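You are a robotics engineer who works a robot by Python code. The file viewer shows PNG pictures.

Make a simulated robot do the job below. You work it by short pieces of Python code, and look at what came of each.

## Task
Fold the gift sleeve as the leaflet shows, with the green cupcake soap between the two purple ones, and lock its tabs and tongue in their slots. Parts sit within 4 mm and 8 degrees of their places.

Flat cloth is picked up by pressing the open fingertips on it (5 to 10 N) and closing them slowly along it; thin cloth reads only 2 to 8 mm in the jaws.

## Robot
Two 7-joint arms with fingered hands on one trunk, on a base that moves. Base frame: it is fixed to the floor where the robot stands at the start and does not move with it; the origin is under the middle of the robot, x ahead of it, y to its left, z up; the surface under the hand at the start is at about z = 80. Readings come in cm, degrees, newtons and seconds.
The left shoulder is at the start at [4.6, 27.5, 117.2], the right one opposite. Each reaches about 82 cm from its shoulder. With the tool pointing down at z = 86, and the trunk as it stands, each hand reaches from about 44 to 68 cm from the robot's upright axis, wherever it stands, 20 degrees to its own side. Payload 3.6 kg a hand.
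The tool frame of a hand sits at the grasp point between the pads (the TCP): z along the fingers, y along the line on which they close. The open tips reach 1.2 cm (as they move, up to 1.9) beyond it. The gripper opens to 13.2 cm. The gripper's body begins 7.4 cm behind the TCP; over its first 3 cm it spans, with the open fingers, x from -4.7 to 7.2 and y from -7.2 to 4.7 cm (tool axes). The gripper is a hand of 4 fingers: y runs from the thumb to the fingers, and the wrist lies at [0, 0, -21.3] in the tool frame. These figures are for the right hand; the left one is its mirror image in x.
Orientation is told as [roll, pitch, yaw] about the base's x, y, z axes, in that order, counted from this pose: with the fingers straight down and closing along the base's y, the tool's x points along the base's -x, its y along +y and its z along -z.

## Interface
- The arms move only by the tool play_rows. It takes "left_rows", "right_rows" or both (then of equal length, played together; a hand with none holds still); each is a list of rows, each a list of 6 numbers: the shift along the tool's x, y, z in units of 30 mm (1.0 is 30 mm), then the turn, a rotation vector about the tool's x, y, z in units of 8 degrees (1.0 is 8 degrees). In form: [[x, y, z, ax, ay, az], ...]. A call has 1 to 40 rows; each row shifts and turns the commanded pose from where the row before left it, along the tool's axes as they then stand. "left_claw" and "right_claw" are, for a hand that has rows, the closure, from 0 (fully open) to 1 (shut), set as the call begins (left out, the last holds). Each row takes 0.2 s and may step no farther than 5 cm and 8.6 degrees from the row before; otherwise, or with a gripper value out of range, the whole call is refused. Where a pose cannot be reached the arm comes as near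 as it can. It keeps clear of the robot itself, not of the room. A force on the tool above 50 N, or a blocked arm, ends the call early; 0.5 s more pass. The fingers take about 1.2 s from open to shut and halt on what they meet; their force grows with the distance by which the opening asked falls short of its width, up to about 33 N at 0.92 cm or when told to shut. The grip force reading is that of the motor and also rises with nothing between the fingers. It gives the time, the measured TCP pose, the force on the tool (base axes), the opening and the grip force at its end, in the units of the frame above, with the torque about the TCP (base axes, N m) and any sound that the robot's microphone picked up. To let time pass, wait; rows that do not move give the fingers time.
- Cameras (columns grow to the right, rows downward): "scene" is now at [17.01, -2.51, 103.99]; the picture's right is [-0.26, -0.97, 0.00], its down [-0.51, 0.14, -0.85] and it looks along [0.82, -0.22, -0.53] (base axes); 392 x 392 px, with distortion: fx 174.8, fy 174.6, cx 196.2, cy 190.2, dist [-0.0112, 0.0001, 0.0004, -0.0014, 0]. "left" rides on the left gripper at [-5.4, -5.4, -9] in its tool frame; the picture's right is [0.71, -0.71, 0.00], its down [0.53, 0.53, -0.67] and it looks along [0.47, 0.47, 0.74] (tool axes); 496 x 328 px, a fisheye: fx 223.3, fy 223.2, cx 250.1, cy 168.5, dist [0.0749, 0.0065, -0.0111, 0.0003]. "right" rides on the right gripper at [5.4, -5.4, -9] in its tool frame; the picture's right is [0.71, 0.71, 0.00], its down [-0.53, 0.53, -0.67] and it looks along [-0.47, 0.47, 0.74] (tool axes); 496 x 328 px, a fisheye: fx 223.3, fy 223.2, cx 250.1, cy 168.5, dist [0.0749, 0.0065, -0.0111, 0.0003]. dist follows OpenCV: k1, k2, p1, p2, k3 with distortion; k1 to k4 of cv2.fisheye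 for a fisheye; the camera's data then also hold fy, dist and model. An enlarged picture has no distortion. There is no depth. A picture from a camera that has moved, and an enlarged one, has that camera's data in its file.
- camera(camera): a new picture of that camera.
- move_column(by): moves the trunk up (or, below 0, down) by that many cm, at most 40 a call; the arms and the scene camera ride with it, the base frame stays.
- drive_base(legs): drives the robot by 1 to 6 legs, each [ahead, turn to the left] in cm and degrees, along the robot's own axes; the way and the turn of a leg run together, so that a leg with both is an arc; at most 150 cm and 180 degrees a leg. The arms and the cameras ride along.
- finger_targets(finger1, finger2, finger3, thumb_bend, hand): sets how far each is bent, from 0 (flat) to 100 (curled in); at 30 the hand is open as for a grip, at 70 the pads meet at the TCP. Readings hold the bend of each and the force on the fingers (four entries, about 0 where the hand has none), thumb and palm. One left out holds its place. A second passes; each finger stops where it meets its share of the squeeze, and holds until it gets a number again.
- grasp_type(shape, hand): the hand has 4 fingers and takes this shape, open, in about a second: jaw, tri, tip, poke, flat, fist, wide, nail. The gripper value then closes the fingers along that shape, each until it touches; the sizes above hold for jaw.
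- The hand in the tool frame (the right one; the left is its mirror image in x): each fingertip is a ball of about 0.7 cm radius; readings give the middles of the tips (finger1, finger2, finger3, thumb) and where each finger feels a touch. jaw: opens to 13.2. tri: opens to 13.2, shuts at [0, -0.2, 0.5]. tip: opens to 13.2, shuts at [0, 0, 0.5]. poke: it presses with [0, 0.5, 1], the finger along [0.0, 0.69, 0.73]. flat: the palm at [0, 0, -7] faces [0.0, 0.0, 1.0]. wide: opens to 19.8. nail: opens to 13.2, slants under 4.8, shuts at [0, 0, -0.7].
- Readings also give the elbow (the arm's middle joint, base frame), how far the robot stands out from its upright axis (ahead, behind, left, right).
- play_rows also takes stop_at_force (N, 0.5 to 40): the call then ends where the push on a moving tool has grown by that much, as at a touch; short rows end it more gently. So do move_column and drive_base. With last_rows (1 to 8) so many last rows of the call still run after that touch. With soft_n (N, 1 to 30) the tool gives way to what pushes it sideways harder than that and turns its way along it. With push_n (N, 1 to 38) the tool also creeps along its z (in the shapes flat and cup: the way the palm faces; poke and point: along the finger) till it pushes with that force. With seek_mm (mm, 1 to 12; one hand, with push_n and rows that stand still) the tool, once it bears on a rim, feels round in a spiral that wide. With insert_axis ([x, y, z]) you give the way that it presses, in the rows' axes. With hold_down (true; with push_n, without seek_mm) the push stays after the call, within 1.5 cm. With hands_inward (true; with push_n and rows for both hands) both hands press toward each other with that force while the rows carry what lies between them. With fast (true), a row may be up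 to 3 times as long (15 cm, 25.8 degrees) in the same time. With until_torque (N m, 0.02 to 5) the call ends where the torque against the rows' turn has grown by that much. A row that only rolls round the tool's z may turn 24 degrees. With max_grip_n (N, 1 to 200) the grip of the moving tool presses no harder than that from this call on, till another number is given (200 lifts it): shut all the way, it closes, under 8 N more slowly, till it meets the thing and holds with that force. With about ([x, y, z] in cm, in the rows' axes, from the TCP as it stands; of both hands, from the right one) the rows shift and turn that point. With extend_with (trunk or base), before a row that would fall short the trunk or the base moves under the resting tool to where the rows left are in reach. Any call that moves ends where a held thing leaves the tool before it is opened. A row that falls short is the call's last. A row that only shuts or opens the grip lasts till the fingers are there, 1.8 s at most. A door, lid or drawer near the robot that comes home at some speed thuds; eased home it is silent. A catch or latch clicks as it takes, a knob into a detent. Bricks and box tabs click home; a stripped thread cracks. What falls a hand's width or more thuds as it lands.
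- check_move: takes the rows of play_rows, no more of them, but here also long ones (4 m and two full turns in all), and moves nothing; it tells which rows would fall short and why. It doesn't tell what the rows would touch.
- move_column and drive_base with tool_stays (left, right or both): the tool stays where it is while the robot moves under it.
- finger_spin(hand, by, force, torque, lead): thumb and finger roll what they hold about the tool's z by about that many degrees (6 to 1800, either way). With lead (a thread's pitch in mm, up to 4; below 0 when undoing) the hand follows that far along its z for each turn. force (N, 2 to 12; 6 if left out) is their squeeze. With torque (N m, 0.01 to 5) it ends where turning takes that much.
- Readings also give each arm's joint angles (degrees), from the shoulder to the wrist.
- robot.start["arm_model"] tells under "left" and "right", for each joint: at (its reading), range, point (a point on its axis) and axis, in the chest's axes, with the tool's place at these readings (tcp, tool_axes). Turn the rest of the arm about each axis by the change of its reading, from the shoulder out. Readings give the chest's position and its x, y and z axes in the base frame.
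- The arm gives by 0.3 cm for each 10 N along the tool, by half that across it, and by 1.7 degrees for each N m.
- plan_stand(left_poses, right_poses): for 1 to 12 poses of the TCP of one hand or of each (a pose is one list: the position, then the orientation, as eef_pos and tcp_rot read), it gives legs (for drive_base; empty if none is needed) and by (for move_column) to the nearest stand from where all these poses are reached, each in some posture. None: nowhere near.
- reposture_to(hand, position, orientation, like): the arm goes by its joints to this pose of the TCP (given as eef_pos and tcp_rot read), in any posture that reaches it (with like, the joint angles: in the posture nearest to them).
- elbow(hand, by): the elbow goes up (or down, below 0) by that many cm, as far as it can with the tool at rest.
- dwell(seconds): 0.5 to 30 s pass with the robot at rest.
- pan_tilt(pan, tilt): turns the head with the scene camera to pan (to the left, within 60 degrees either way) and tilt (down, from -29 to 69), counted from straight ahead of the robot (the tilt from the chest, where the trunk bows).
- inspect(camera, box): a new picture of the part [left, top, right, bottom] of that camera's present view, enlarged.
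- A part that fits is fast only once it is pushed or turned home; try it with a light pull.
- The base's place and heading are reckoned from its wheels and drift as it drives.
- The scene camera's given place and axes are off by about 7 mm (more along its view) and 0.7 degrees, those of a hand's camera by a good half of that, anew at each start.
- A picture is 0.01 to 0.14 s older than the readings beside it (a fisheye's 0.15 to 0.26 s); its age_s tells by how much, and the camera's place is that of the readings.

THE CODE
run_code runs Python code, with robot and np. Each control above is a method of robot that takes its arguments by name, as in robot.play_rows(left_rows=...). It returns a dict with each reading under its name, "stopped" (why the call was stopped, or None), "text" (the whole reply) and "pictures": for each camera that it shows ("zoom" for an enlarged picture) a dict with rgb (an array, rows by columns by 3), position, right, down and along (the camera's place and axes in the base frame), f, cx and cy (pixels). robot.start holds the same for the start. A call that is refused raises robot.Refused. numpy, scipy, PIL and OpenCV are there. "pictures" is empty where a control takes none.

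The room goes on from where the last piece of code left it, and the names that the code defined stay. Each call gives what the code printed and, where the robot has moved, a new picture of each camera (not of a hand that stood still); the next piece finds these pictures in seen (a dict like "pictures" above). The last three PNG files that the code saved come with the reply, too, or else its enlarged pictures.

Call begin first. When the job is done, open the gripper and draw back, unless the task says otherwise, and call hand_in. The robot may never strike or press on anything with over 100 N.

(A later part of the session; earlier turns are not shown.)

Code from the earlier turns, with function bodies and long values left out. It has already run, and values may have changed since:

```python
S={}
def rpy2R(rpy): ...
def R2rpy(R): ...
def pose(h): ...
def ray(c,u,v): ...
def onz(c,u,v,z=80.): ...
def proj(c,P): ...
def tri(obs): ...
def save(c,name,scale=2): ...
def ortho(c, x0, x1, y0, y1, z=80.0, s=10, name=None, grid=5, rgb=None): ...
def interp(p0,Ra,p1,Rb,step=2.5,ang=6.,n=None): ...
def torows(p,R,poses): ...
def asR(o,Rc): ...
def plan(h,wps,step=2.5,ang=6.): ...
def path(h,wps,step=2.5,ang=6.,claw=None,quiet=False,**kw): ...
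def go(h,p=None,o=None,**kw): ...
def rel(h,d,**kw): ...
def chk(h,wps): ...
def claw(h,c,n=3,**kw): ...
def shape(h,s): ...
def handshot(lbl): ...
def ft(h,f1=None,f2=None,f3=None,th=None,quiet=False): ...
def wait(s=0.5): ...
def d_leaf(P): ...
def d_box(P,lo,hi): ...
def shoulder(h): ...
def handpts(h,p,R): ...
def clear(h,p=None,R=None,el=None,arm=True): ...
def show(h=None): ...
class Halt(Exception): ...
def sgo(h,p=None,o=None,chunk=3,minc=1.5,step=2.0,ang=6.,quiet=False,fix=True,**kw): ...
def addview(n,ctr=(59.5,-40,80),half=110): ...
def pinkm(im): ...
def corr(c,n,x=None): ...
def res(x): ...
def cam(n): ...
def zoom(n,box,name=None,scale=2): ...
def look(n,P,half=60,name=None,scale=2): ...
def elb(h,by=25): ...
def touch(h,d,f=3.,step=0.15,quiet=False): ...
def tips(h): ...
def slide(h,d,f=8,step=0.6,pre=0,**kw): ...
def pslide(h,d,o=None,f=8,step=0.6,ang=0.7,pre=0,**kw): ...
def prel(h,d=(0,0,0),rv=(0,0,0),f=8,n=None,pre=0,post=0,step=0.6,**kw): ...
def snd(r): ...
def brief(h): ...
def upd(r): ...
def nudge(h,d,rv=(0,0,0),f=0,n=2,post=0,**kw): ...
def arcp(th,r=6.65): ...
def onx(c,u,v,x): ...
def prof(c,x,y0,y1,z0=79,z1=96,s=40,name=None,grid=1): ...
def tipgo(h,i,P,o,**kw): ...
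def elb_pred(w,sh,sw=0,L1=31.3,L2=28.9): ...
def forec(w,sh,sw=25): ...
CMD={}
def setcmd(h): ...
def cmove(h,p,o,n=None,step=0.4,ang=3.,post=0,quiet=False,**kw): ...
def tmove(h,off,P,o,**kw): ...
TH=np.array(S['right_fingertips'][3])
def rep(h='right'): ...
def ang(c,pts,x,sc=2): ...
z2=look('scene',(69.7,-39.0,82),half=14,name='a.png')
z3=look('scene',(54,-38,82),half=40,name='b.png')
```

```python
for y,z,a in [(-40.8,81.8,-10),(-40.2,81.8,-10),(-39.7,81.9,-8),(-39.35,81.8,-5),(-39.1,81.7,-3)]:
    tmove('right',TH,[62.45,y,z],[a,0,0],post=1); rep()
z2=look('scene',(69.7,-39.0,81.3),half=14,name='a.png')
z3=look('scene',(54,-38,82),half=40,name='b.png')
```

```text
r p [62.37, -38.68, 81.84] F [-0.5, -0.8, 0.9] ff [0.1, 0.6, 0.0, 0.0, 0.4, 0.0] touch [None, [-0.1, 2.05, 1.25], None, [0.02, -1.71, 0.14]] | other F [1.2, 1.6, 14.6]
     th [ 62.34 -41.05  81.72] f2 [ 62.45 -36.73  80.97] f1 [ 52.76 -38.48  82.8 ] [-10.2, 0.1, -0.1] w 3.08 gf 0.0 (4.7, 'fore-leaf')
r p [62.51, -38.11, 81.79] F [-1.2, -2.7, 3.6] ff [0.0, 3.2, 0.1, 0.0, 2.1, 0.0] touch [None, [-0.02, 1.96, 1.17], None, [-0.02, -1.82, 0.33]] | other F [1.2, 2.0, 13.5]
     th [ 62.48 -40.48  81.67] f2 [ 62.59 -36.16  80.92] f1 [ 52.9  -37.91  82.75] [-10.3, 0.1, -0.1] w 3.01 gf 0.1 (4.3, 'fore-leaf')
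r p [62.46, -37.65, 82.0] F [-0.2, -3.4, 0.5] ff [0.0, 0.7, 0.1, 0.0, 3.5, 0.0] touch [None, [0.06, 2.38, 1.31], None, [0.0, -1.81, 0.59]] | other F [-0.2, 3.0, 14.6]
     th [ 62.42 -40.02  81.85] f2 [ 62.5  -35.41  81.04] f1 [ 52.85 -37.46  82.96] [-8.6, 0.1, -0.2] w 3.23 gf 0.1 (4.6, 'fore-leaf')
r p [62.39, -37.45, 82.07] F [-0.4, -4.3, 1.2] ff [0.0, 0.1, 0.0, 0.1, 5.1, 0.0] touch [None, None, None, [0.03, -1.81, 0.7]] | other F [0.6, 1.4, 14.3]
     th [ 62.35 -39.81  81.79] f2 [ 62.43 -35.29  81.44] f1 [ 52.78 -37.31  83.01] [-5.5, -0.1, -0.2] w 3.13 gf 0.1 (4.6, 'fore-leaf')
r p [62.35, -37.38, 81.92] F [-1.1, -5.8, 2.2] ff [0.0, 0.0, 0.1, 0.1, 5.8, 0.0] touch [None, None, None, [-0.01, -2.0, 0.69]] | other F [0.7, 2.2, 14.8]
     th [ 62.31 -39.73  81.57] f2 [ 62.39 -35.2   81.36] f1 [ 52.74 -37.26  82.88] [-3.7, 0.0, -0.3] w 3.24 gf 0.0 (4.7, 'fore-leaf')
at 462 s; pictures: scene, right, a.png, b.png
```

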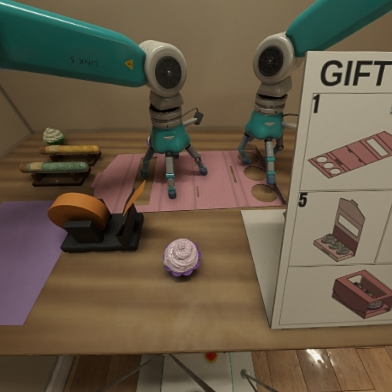

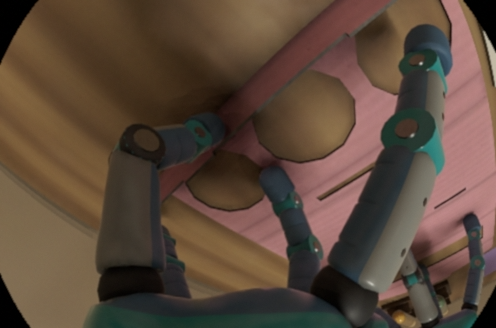

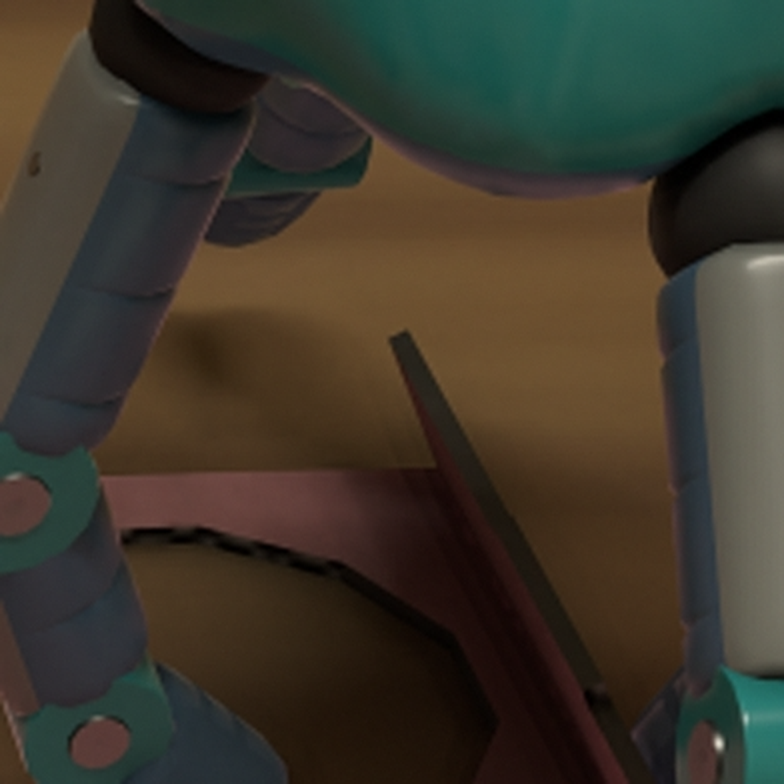

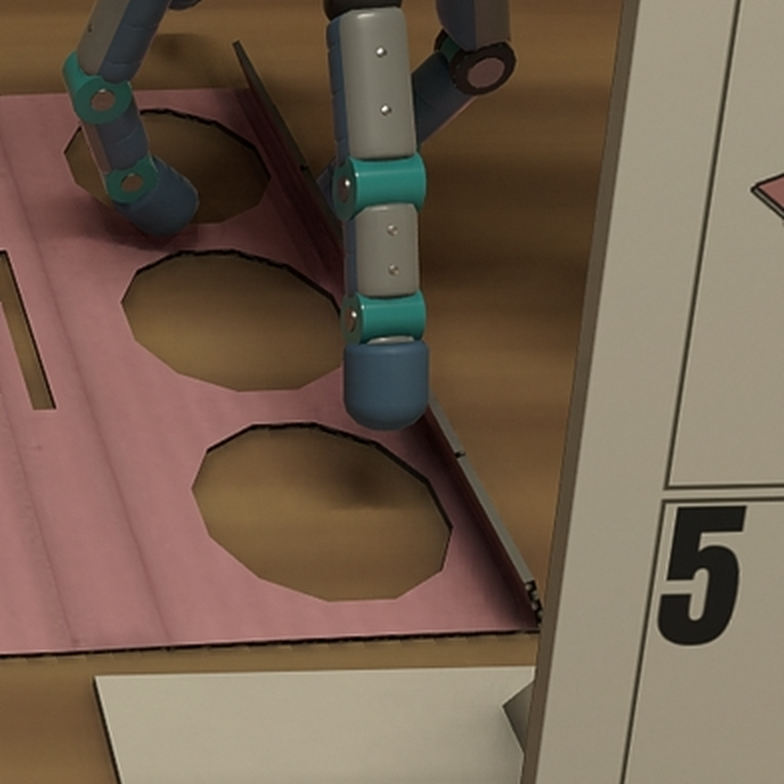

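```python
ang(z2,[(105,476),(438,468),(389,340)],69.75)
for y,z,a in [(-38.8,81.7,-3)]:
    tmove('right',TH,[62.45,y,z],[a,0,0],post=3); rep()
z2=look('scene',(69.7,-39.0,81.3),half=14,name='a.png')
```

```text
[-35.9   80.38 -39.47  80.39 -38.57  81.95] len [3.56 1.8 ] ang [  0.17 119.99]
r p [62.45, -37.0, 81.9] F [-0.3, -7.7, 1.1] ff [0.0, 0.0, 0.0, 0.1, 6.7, 0.1] touch [None, None, None, [-0.06, -1.92, 0.79]] | other F [-0.8, 1.8, 13.9]
     th [ 62.47 -39.25  81.53] f2 [ 62.5  -34.82  81.34] f1 [ 52.84 -36.86  82.86] [-3.7, 0.0, -0.4] w 3.13 gf 0.0 (4.5, 'fore-leaf')
at 463 s; pictures: scene, a.png
```

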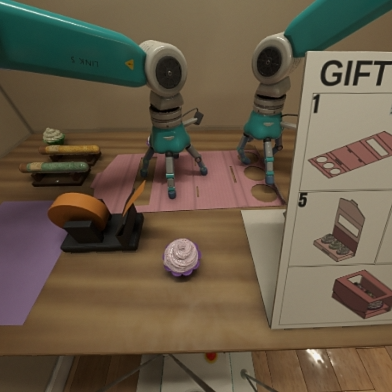

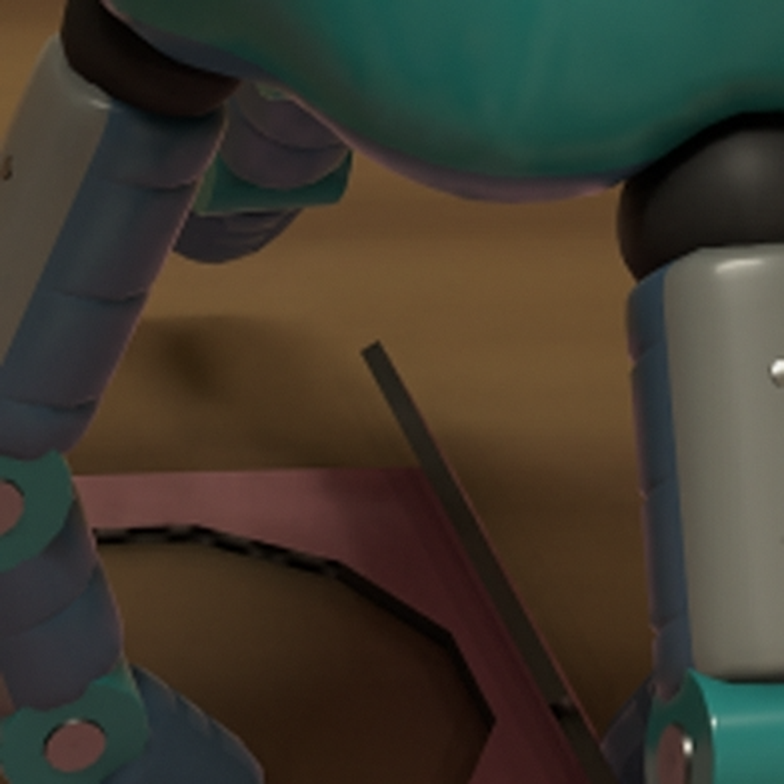

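```python
ang(z2,[(80,477),(435,467),(361,352)],69.75)
tmove('right',TH,[62.45,-38.65,81.66],[-3,0,0],post=2); rep()
z2=look('scene',(69.7,-39.0,81.3),half=14,name='a.png')
for y,z,a in [(-39.4,82.0,-3),(-40.4,82.2,-4),(-41.3,82.3,-5)]:
    tmove('right',TH,[62.45,y,z],[a,0,0],post=1,quiet=True)
wait(1); rep()
z3=look('scene',(69.7,-39.0,82),half=14,name='b.png')
```

```text
[-35.65  80.38 -39.44  80.41 -38.31  81.82] len [3.79 1.8 ] ang [  0.43 128.6 ]
r p [62.47, -37.06, 81.89] F [0.5, -6.7, 1.1] ff [0.0, 0.0, 0.0, 0.1, 6.7, 0.1] touch [None, None, None, [-0.05, -1.9, 0.81]] | other F [0.6, 2.6, 14.6]
     th [ 62.49 -39.31  81.52] f2 [ 62.52 -34.88  81.33] f1 [ 52.86 -36.92  82.83] [-3.6, -0.1, -0.4] w 3.14 gf 0.1 (4.5, 'fore-leaf')
     th [ 62.47 -41.42  82.16] f2 [ 62.48 -37.05  81.89] f1 [ 52.83 -39.08  83.46] [-5.1, 0.0, -0.2] w 3.06 gf 0.2 (5.0, 'fore-leaf')
at 469 s; pictures: scene, right, a.png, b.png
```

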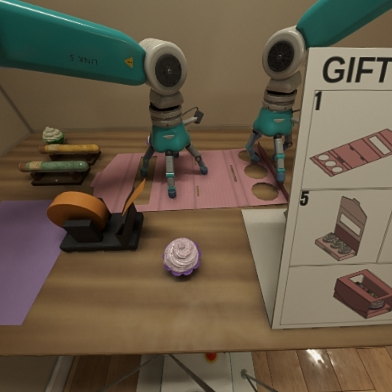

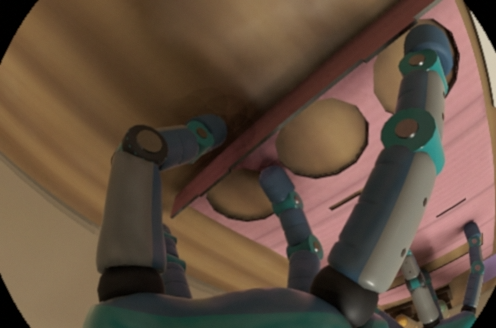

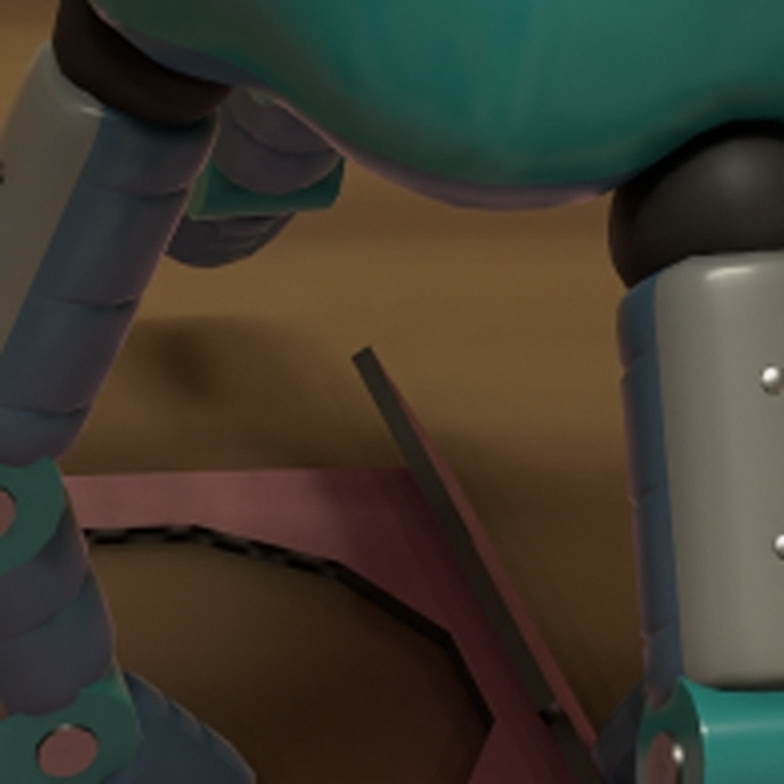

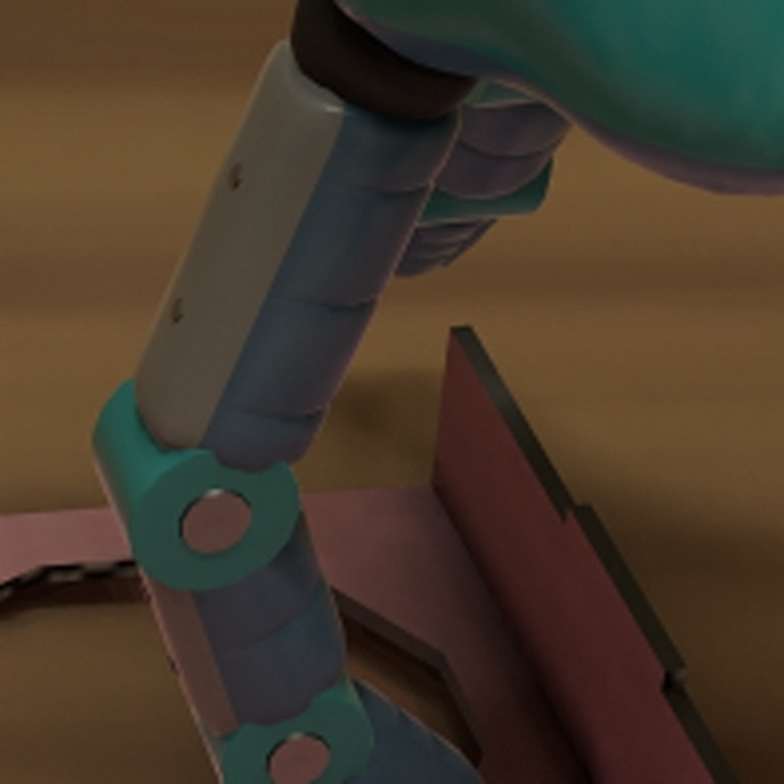

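```python
ang(z2,[(70,477),(433,467),(352,359)],69.75)
ang(z3,[(0,516),(433,486),(450,328)],69.75)
tmove('right',TH,[62.45,-41.6,84.0],[-3,0,0],quiet=True,step=0.8)
tmove('right',TH,[62.0,-43,90.0],[0,0,0],step=2); wait(1)
zs=look('scene',(57,-35,82),half=45,name='b.png')
prof(zs,48.3,-43,-26,79,87,s=55,name='a.png')
```

```text
[-35.54  80.38 -39.42  80.41 -38.24  81.74] len [3.88 1.77] ang [  0.39 131.6 ]
 [-34.93  80.68 -39.48  80.93 -39.19  82.79] len [4.55 1.88] ang [ 3.19 98.87]
r p [61.95, -40.98, 90.14] F [0.2, 0.0, 0.1] ff [0.0, 0.0, 0.0, 0.0, 0.0, 0.0] touch None | other F [-0.7, 1.6, 13.9]
at 472 s; pictures: scene, right, b.png, a.png
```

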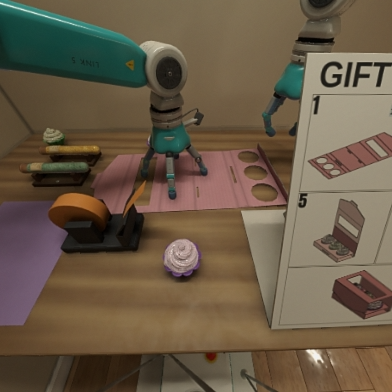

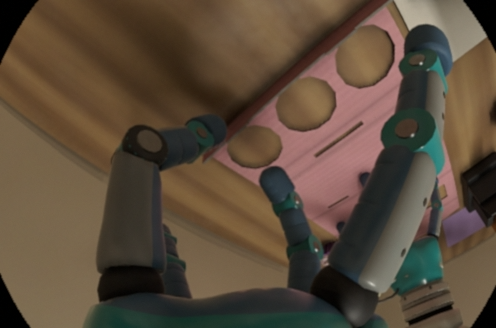

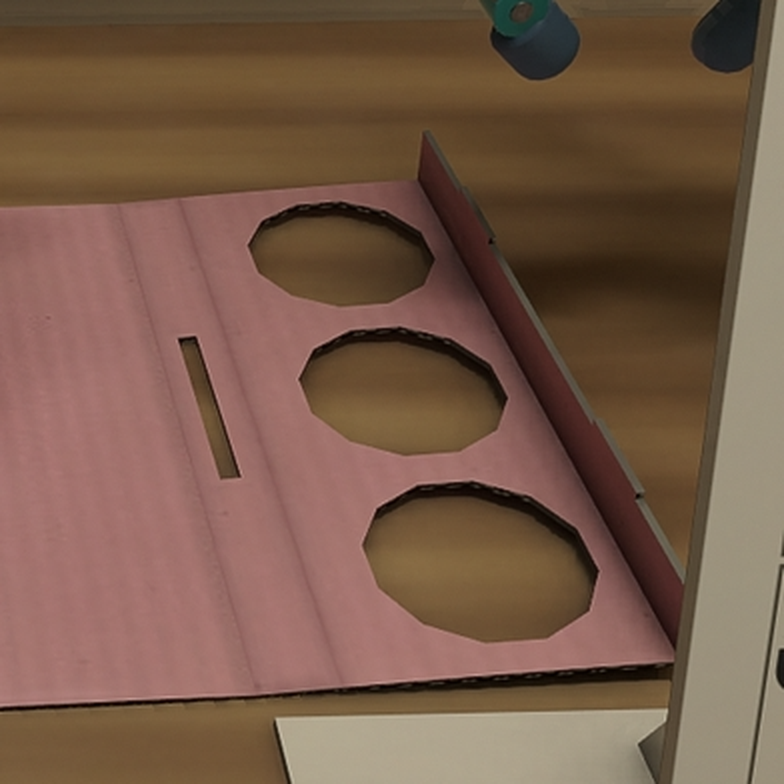

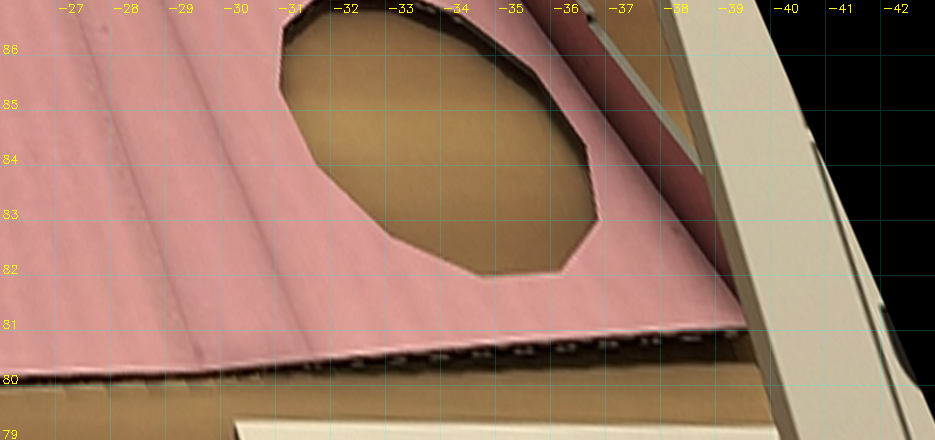

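```python
shape('right','nail'); wait(1)
claw('right',0.78,n=5); wait(1)
sgo('right',[62.25,-38,89],[0,0,0],minc=1.0)
sgo('right',[62.25,-38,89],[0,0,90],minc=1.0)
sgo('right',[62.45,-36.1,83.0],[0,0,90],minc=1.0)
zr=zoom('right',[130,20,400,260]); b=ortho(zr,54,70,-44,-26,z=80.6,s=50,grid=1,name='a.png')
```

```text
right nail tips [[9.61, 0.01, -0.96], [-0.02, 7.15, 0.62], [-9.42, -0.02, -0.83], [0.04, -7.23, 0.61]] bend [6.0, 31.0, 6.0, 32.0] w 12.49
right pos [61.94, -40.98, 90.1] rot [-0.4, 0.2, -0.3] F [1.0, 0.4, -0.1] w 3.09 ff [0.0, 0.0, 0.1, 0.0, 0.0, 0.1] elb [42.88, -55.74, 127.54] clr (9.2, 'hand-leaf')
right pos [62.15, -37.97, 89.04] rot [0.0, -0.2, 0.2] F [-0.9, -0.4, 0.1] w 3.1 ff [0.0, 0.0, 0.1, 0.1, 0.0, 0.0] elb [43.76, -53.86, 126.24] clr (8.9, 'hand-leaf')
right pos [62.33, -37.93, 88.86] rot [0.1, -0.2, 90.1] F [0.6, 0.2, -0.1] w 3.1 ff [0.0, 0.1, 0.0, 0.1, 0.0, 0.1] elb [43.34, -55.01, 124.1] clr (8.1, 'fore-leaf')
right pos [62.57, -36.13, 83.03] rot [0.2, 0.1, 89.8] F [-0.2, -0.2, -0.2] w 3.1 ff [0.1, 0.1, 0.1, 0.0, 0.1, 0.0] elb [43.62, -51.96, 119.11] clr (3.9, 'fore-leaf')
at 487 s; pictures: scene, right, a.png
```

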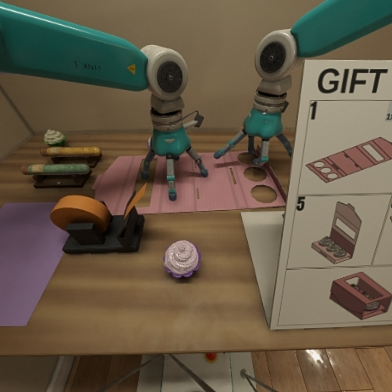

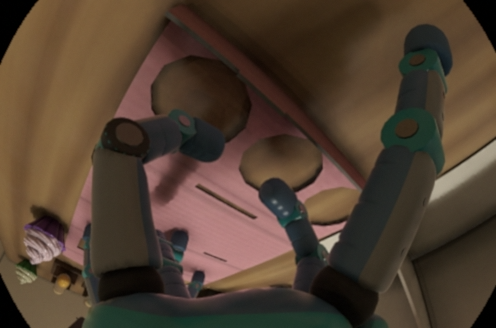

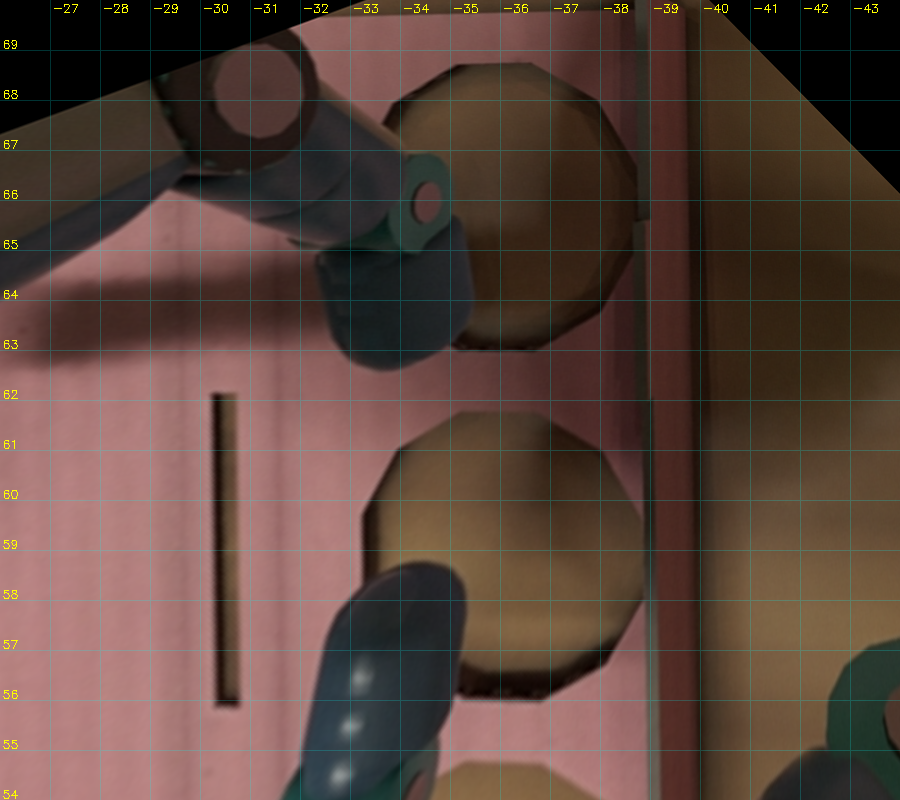

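```python
elb('right',6)
sgo('right',[62.4,-36.05,80.35],[0,0,90],minc=1.0,step=1.0)
r=upd(robot.play_rows(right_rows=[[0]*6]*5,right_claw=1.0,max_grip_n=7)); snd(r); wait(1); brief('right'); print(S['right_grip_width'],S['right_grip_force'])
th0=4
for th,dr in [(10,0),(17,0),(24,-2),(30,-3),(36,-3),(42,-3),(48,-2),(53,-1)]:
    r=nudge('right',arcp(th)-arcp(th0)+[0,-0.06,0],rv=(dr,0,0),n=2); th0=th; print('   ',th,S['right_grip_width'],S['right_grip_force'])
    if r['stopped'] or (th>20 and S['right_finger forces'][0]>1): break
wait(1); print(S['right_mean force'],S['left_mean force'])
zs=look('scene',(55,-33,83),half=50,name='b.png')
```

```text
right pos [62.6, -36.14, 83.06] rot [0.1, 0.1, 89.8] F [0.2, -1.0, 0.4] w 3.1 ff [0.0, 0.0, 0.0, 0.1, 0.0, 0.1] elb [44.44, -45.13, 124.88] clr (6.9, 'fore-leaf')
[97.1, 15.6, -141.7, 61.1, 146.6, -40.2, -148.8]
right pos [62.46, -36.06, 80.26] rot [0.3, 0.1, 89.9] F [-0.5, 0.3, 1.0] w 3.1 ff [0.0, 0.0, 0.0, 0.0, 0.0, 0.1] elb [44.22, -46.2, 121.71] clr (4.7, 'fore-leaf')
r p [62.48, -36.14, 80.36] F [-0.1, 0.0, 3.2] ff [2.1, 7.5, 1.7, 0.1, 6.4, 0.0] touch [[8.29, -0.02, 0.55], [-0.31, 0.56, 0.0], [-8.83, -0.03, 0.27], [0.25, -0.56, -0.07]] | other F [-0.1, 1.0, 13.8]
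0.39 6.9
r p [62.49, -36.07, 80.94] F [0.5, 0.1, 0.1] ff [0.1, 6.6, 0.0, 0.1, 6.7, 0.0] touch [None, [-0.32, 0.66, -0.04], None, [0.27, -0.47, 0.02]] | other F [-0.7, 1.6, 14.2]
    10 0.39 7.2
r p [62.51, -36.06, 81.68] F [2.2, 1.1, -1.1] ff [0.0, 6.2, 0.1, 0.1, 7.7, 0.1] touch [None, [-0.21, 0.52, 0.03], None, [0.31, -0.57, -0.07]] | other F [-0.6, 0.5, 14.5]
    17 0.38 7.0
r p [62.45, -35.8, 82.54] F [0.1, -0.5, -1.4] ff [0.0, 6.7, 0.1, 0.0, 6.9, 0.0] touch [None, [-0.15, 0.59, 0.1], None, [0.3, -0.54, -0.04]] | other F [-0.2, 0.9, 13.2]
    24 0.35 6.8
r p [62.38, -35.46, 83.12] F [-0.1, -0.8, -0.5] ff [0.0, 6.5, 0.1, 0.1, 6.3, 0.1] touch [None, [0.05, 0.63, 0.18], None, [0.26, -0.48, 0.01]] | other F [1.3, 1.3, 15.2]
    30 0.32 6.9
r p [62.45, -35.2, 83.82] F [-0.3, -2.0, 0.5] ff [0.0, 6.6, 0.0, 0.0, 6.3, 0.0] touch [None, [0.08, 0.63, 0.07], None, [0.22, -0.49, 0.03]] | other F [0.3, 1.7, 15.2]
    36 0.29 6.8
r p [62.52, -34.96, 84.17] F [0.1, -2.0, -0.3] ff [0.0, 6.7, 0.0, 0.0, 6.8, 0.0] touch [None, [0.19, 0.58, 0.12], None, [0.24, -0.51, 0.02]] | other F [1.4, -0.7, 13.3]
    42 0.28 6.8
r p [62.26, -34.55, 84.71] F [-1.3, -2.0, -0.4] ff [0.0, 7.0, 0.0, 0.0, 6.2, 0.0] touch [None, [0.16, 0.66, 0.04], None, [0.29, -0.48, -0.02]] | other F [0.4, 0.1, 13.3]
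    48 0.28 7.0
r p [62.41, -34.25, 85.11] F [-0.6, -2.2, 0.7] ff [0.0, 7.2, 0.0, 0.0, 6.1, 0.0] touch [None, [0.09, 0.58, 0.04], None, [0.25, -0.52, 0.01]] | other F [0.7, 0.3, 12.9]
    53 0.28 6.9
[-1.17, -2.29, 0.04] [0.59, 0.52, 13.45]
at 502 s; pictures: scene, right, b.png
```

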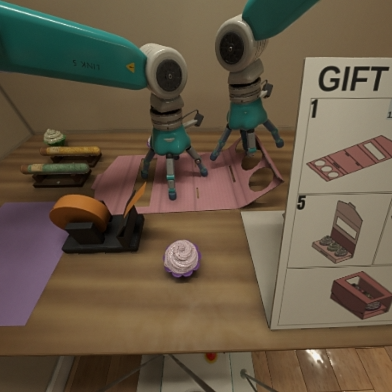

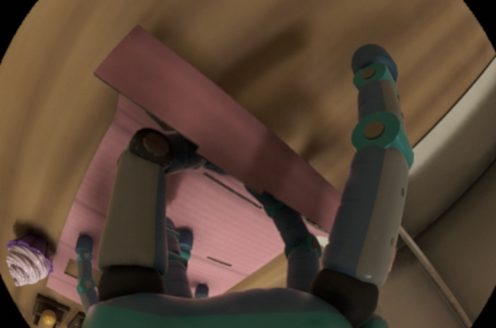

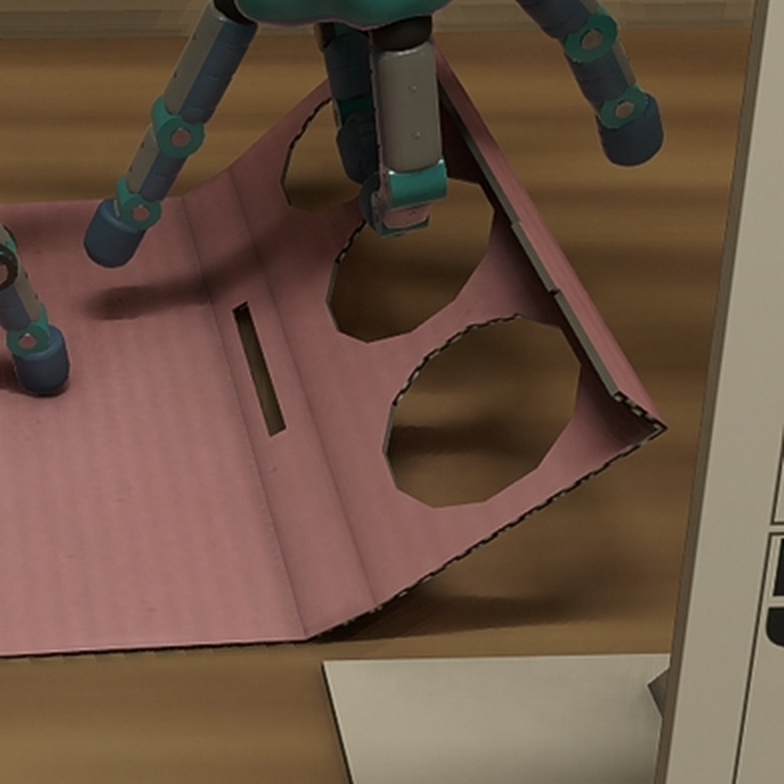

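```python
ang(zs,[(0,654),(305,639),(380,602),(657,428),(613,398)],48.3)
for th,dr in [(46,3),(39,4),(32,4),(27,3)]:
    r=nudge('right',arcp(th)-arcp(th0)+[0,0.04,0],rv=(dr,0,0),n=2); th0=th
claw('right',0.78,n=4); wait(0.5)
nudge('right',[0,0.8,3.0],n=3); nudge('right',[0,0,4.0],n=2)
upd(robot.play_rows(right_rows=[[0]*6],max_grip_n=200))
sgo('right',[62,-46,92],[0,0,90],minc=1.0)
sgo('right',[62,-50,90],[0,0,0],minc=1.0)
shape('right','jaw'); ft('right',0,8,0,0); wait(1); print(S['right_fingertips'],S['right_bend'])
zs=look('scene',(55,-33,83),half=50,name='b.png')
prof(zs,48.3,-42,-22,79,90,s=45,name='a.png')
chk('left',[([57.5,-20,86],[0,0,90]),([57.5,-21.5,80.3],[0,0,90])])
```

```text
[-21.36  80.04 -29.61  80.3  -31.34  81.78 -36.55  87.8  -35.2   88.77] len [8.25 2.27 7.97 1.67] ang [  1.85  40.39  49.17 144.44]
r p [62.33, -34.64, 84.55] F [-0.5, 0.6, -0.3] ff [0.1, 6.6, 0.0, 0.1, 6.4, 0.0] touch [None, [0.12, 0.67, 0.06], None, [0.3, -0.51, 0.13]] | other F [0.6, 0.3, 13.6]
r p [62.44, -35.2, 83.93] F [-0.4, 0.5, -1.1] ff [0.1, 6.9, 0.0, 0.1, 5.9, 0.0] touch [None, [0.19, 0.62, 0.19], None, [0.24, -0.63, 0.12]] | other F [1.8, 0.1, 12.4]
r p [62.4, -35.49, 83.45] F [-0.5, 3.1, -2.1] ff [0.0, 6.7, 0.0, 0.1, 6.2, 0.1] touch [None, [0.06, 0.61, 0.13], None, [0.3, -0.57, 0.11]] | other F [0.6, 0.0, 12.9]
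r p [62.4, -35.64, 82.73] F [-1.9, 2.1, -1.3] ff [0.0, 7.1, 0.0, 0.0, 5.7, 0.1] touch [None, [0.1, 0.62, 0.05], None, [0.38, -0.53, 0.13]] | other F [1.2, -0.4, 13.1]
right pos [62.5, -35.85, 82.74] rot [-0.2, 0.1, 90.3] F [0.2, 0.0, 0.1] w 2.93 ff [0.0, 0.0, 0.0, 0.0, 0.0, 0.0] elb [44.11, -49.42, 122.16] clr (5.5, 'fore-leaf')
r p [62.61, -34.93, 85.79] F [0.3, -0.4, 0.1] ff [0.1, 0.0, 0.0, 0.0, 0.0, 0.1] touch None | other F [1.3, -0.1, 13.8]
r p [62.5, -34.97, 89.91] F [-0.9, 0.1, 0.4] ff [0.0, 0.0, 0.0, 0.0, 0.0, 0.0] touch None | other F [0.0, -1.2, 13.4]
right pos [61.93, -46.07, 92.03] rot [0.1, 0.0, 89.8] F [-0.4, -0.4, 0.5] w 2.93 ff [0.0, 0.0, 0.0, 0.1, 0.1, 0.1] elb [41.86, -58.54, 129.93] clr (11.2, 'fore-leaf')
right pos [62.03, -49.94, 89.85] rot [-0.1, -0.2, 0.0] F [-0.5, 0.4, 0.5] w 2.93 ff [0.0, 0.0, 0.0, 0.0, 0.0, 0.0] elb [41.37, -59.9, 129.23] clr (9.3, 'hand-leaf')
right jaw tips [[7.38, 0.0, 0.45], [0.07, 7.13, 0.53], [-7.19, 0.05, 0.58], [0.01, -7.27, 0.51]] bend [29.0, 31.0, 30.0, 32.0] w 12.82
right tips [[9.9, 0.03, -1.18], [0.0, 9.36, -0.84], [-9.73, 0.01, -1.15], [-0.02, -9.82, -1.31]] bend [0.0, 8.0, 4.0, 3.0] ff [0.0, 0.0, 0.0, 0.0, 0.1, 0.0]
[[9.9, 0.03, -1.18], [0.0, 9.36, -0.84], [-9.73, 0.01, -1.15], [-0.02, -9.82, -1.31]] [0.0, 8.0, 1.0, 3.0]
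8 every row is in reach
left fingertips at the last pose, as now bent (base frame): [[57.3, -14.0, 79.1], [50.0, -21.4, 79.0], [57.4, -28.6, 79.0], [64.5, -21.3, 79.0]]
at 520 s; pictures: scene, right, b.png, a.png
```

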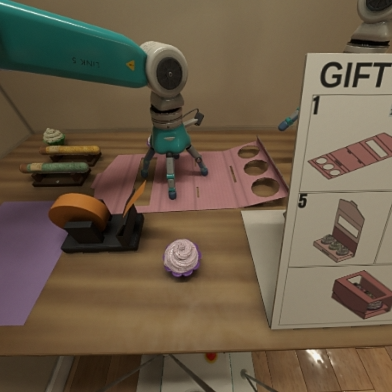

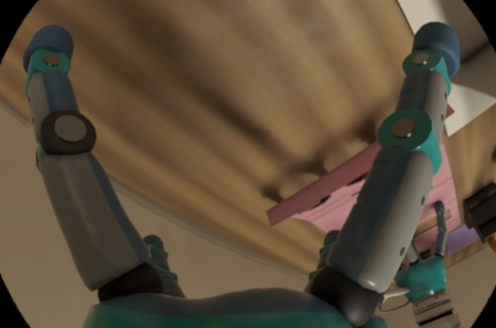

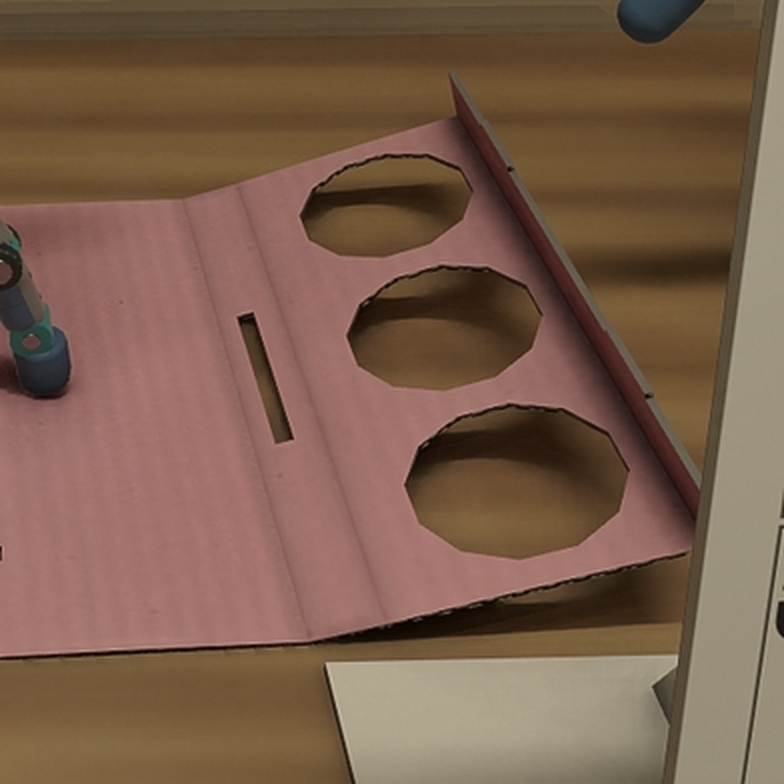

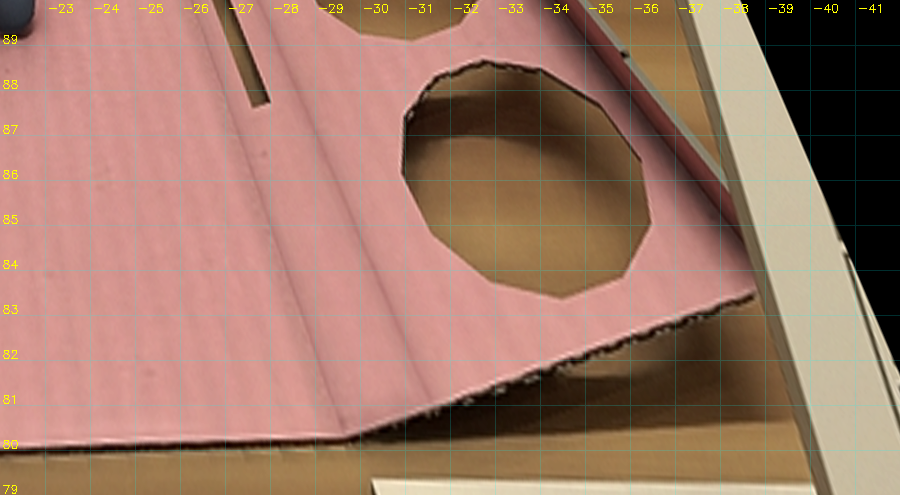

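```python
F2=np.array(S['right_fingertips'][1])
tipgo('right',1,[62.4,-42,84],[0,0,0],minc=1.0)
elb('right',6)
tipgo('right',1,[62.4,-41.5,81.5],[0,0,0],minc=1.0)
setcmd('right')
tmove('right',F2,[62.4,-38.4,81.55],[0,0,0],step=0.6); print(tips('right')[1])
nudge('left',[0,0,4],n=3)
sgo('left',[57.5,-18,86],[0,0,90])
ft('left',0,0,15,0); wait(1); print(S['left_fingertips'],S['left_bend'])
tipgo('left',2,[57.5,-30.3,83],[0,0,90])
zs=look('scene',(55,-33,83),half=50,name='b.png')
zl=look('left',(57.5,-30.5,80.5),half=70,name='a.png')
```

```text
right pos [62.37, -51.45, 83.09] rot [0.0, 0.3, 0.0] F [0.2, 0.7, 0.6] w 12.44 ff [0.0, 0.1, 0.1, 0.1, 0.1, 0.0] elb [42.05, -59.61, 123.41] clr (5.4, 'fore-leaf')
[[ 52.48 -51.42  84.32]
 [ 62.37 -42.09  83.93]
 [ 72.16 -51.47  84.24]
 [ 62.4  -61.27  84.4 ]]
right pos [62.39, -51.43, 83.14] rot [-0.1, 0.0, 0.2] F [0.3, 0.2, 0.5] w 12.44 ff [0.0, 0.1, 0.1, 0.1, 0.0, 0.0] elb [43.39, -54.81, 126.15] clr (6.5, 'hand-leaf')
[93.8, 33.0, -144.4, 66.2, 145.8, -36.9, -74.5]
right pos [62.63, -50.77, 80.73] rot [0.5, 0.0, -0.4] F [-1.0, -0.7, -0.8] w 12.44 ff [0.0, 0.0, 0.0, 0.1, 0.0, 0.1] elb [43.1, -55.59, 123.4] clr (5.2, 'fore-leaf')
[[ 52.73 -50.68  81.91]
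 [ 62.7  -41.42  81.65]
 [ 72.41 -50.87  81.93]
 [ 62.58 -60.6   81.95]]
r p [61.98, -47.8, 80.71] F [-0.4, -0.4, -0.6] ff [0.1, 0.3, 0.0, 0.1, 0.0, 0.0] touch None | other F [-0.2, 0.6, 13.3]
[ 61.94 -38.2   81.59]
l p [58.96, -15.77, 84.72] F [0.1, 0.8, -1.0] ff [0.0, 0.1, 0.1, 0.0, 0.0, 0.0] touch None | other F [-0.3, 0.4, 0.5]
left pos [57.47, -18.02, 85.94] rot [-0.3, 0.0, 90.2] F [0.5, 0.1, 0.4] w 13.22 ff [0.0, 0.0, 0.0, 0.1, 0.1, 0.1] elb [43.69, 7.19, 112.28] clr (5.5, 'hand-disp')
left tips [[-9.93, -0.02, -1.16], [-0.02, 9.63, -1.04], [8.79, 0.0, -0.27], [-0.02, -9.75, -1.31]] bend [0.0, 5.0, 15.0, 3.0] ff [0.1, 0.0, 0.0, 0.0, 0.1, 0.0]
[[-9.93, -0.02, -1.16], [-0.02, 9.63, -1.04], [8.79, 0.0, -0.27], [-0.02, -9.75, -1.31]] [0.0, 5.0, 15.0, 3.0]
left pos [57.71, -21.57, 82.75] rot [0.3, 0.0, 89.6] F [0.7, 0.3, -0.3] w 12.38 ff [0.0, 0.0, 0.1, 0.1, 0.1, 0.0] elb [42.12, 2.02, 111.04] clr (7.8, 'hand-disp')
[[ 57.75 -11.78  83.85]
 [ 48.09 -21.48  83.84]
 [ 57.65 -30.36  83.02]
 [ 67.47 -21.62  84.01]]
at 539 s; pictures: scene, right, left, b.png, a.png
```

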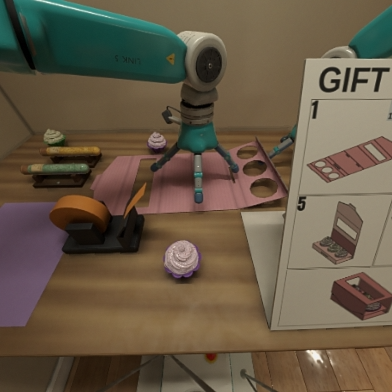

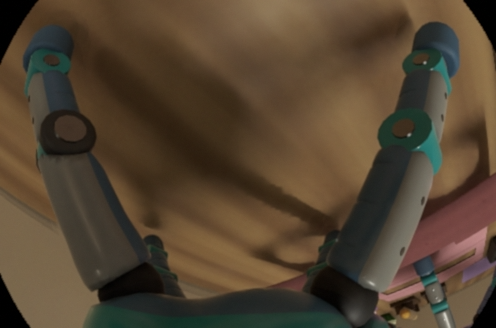

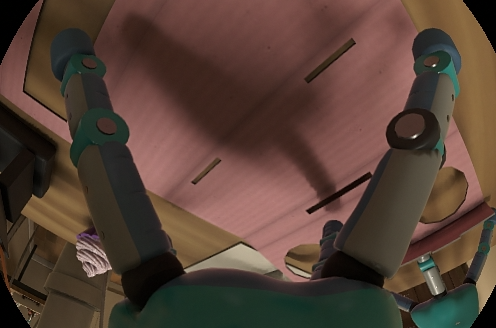

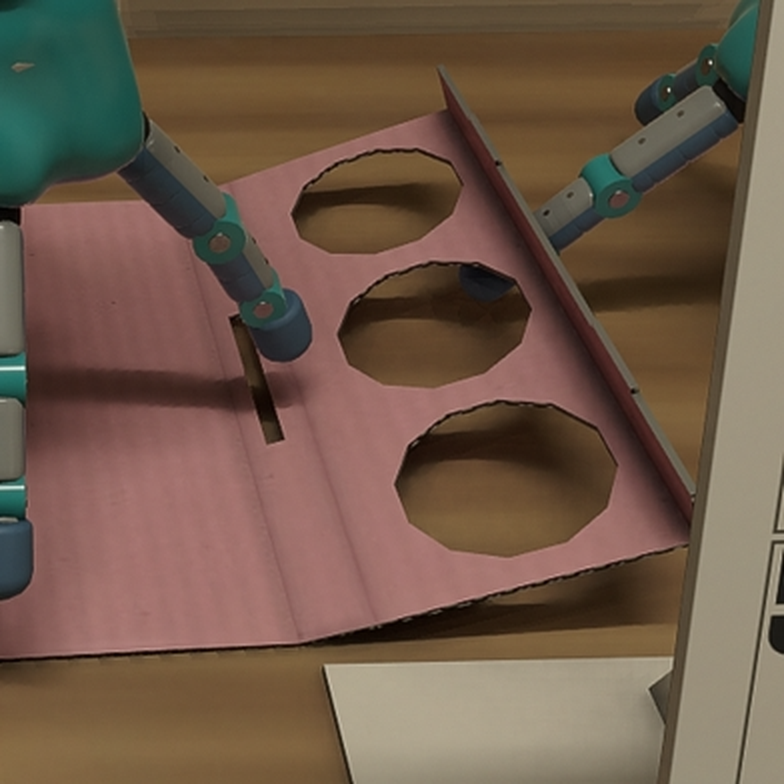

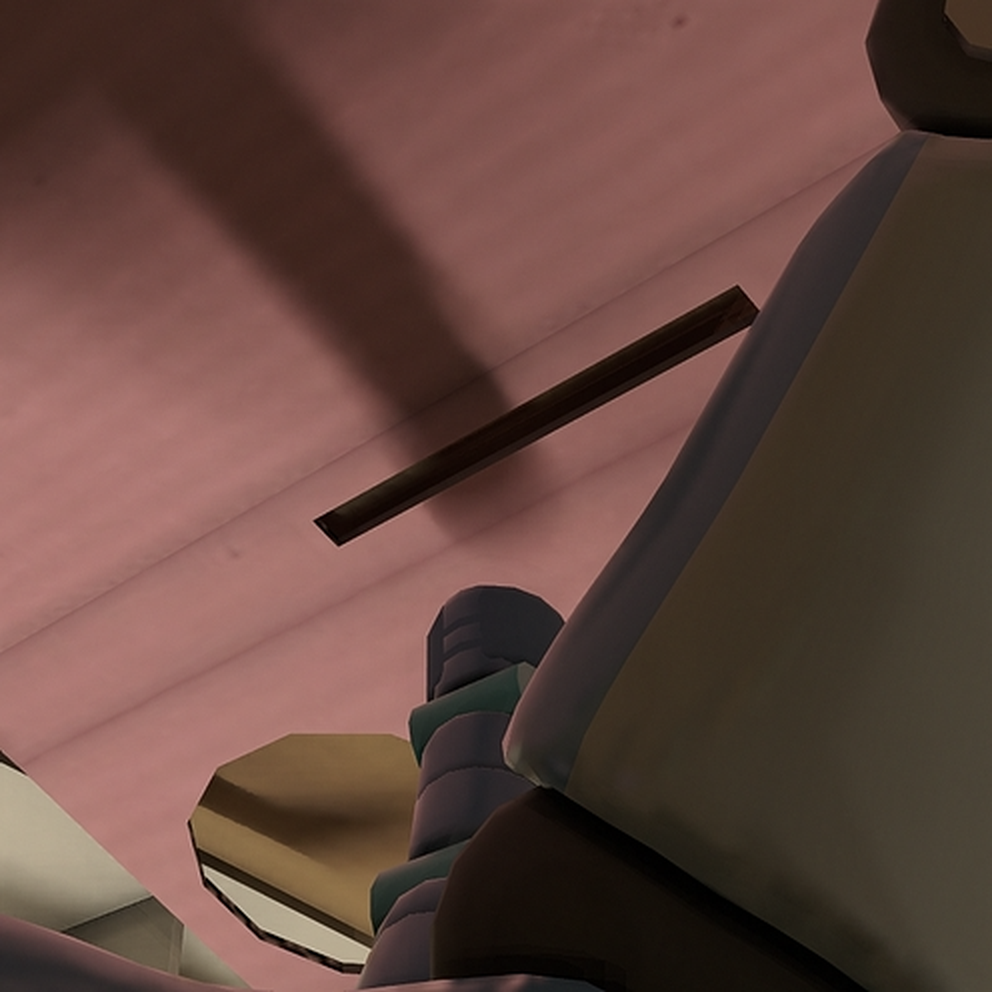

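```python
for uv,zz in [((314,520),80.42),((340,546),80.6),((738,286),80.42)]: print(onz(zl,uv[0]/2,uv[1]/2,zz))
ang(zs,[(0,658),(300,642),(378,622),(688,542)],48.3)
tipgo('left',2,[57.7,-30.15,81.7],[0,0,90])
touch('left',[0,0,-1.2],f=7,step=0.1); print(tips('left')[2],S.get('left_touch'))
prel('left',f=10,n=1,post=3,hold_down=True); print(tips('left')[2],S.get('left_touch'))
cmove('right',CMD['right'][0]+[0.35,0,0],None); print(tips('right')[1])
zs=look('scene',(55,-33,83),half=50,name='b.png')
zl=look('left',(57.5,-30.5,80.5),half=70,name='a.png')
```

```text
[ 55.54 -30.53  80.42]
[ 55.56 -31.08  80.6 ]
[ 61.96 -30.43  80.42]
 [-21.34  80.   -29.45  80.32 -31.41  81.08 -38.7   83.94] len [8.11 2.11 7.83] ang [ 2.26 21.27 21.43]
left pos [57.55, -21.35, 81.58] rot [-0.1, 0.1, 90.1] F [-0.5, 0.0, -0.1] w 12.38 ff [0.1, 0.0, 0.0, 0.0, 0.0, 0.0] elb [42.22, 1.97, 110.79] clr (7.7, 'hand-disp')
[[ 57.5  -11.56  82.66]
 [ 47.92 -21.35  82.6 ]
 [ 57.56 -30.14  81.87]
 [ 67.3  -21.31  82.91]]
left pos [57.74, -21.44, 80.44] rot [-0.3, 0.7, 90.2] F [0.7, 1.5, 4.5] w 12.38 ff [0.0, 0.0, 3.6, 0.0, 0.0, 0.0] elb [41.8, 1.52, 110.02] clr (7.8, 'hand-disp')
[ 57.87 -30.25  80.94] [None, None, [9.13, -0.02, 0.04], None]
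left pos [57.74, -21.36, 80.05] rot [0.0, 0.4, 90.4] F [-0.8, 2.2, 3.3] w 12.38 ff [0.0, 0.0, 4.4, 0.0, 0.0, 0.0] elb [41.75, 1.14, 110.31] clr (7.8, 'hand-disp')
[ 57.79 -30.8   80.88] [None, None, [9.77, -0.06, -0.52], None]
r p [62.47, -47.77, 80.82] F [-0.2, -0.5, -1.3] ff [0.1, 1.3, 0.0, 0.1, 0.0, 0.0] touch [None, [0.06, 8.58, -3.23], None, None] | other F [-0.3, 3.3, 9.1]
[ 62.49 -38.23  81.56]
at 546 s; pictures: scene, right, left, b.png, a.png
```

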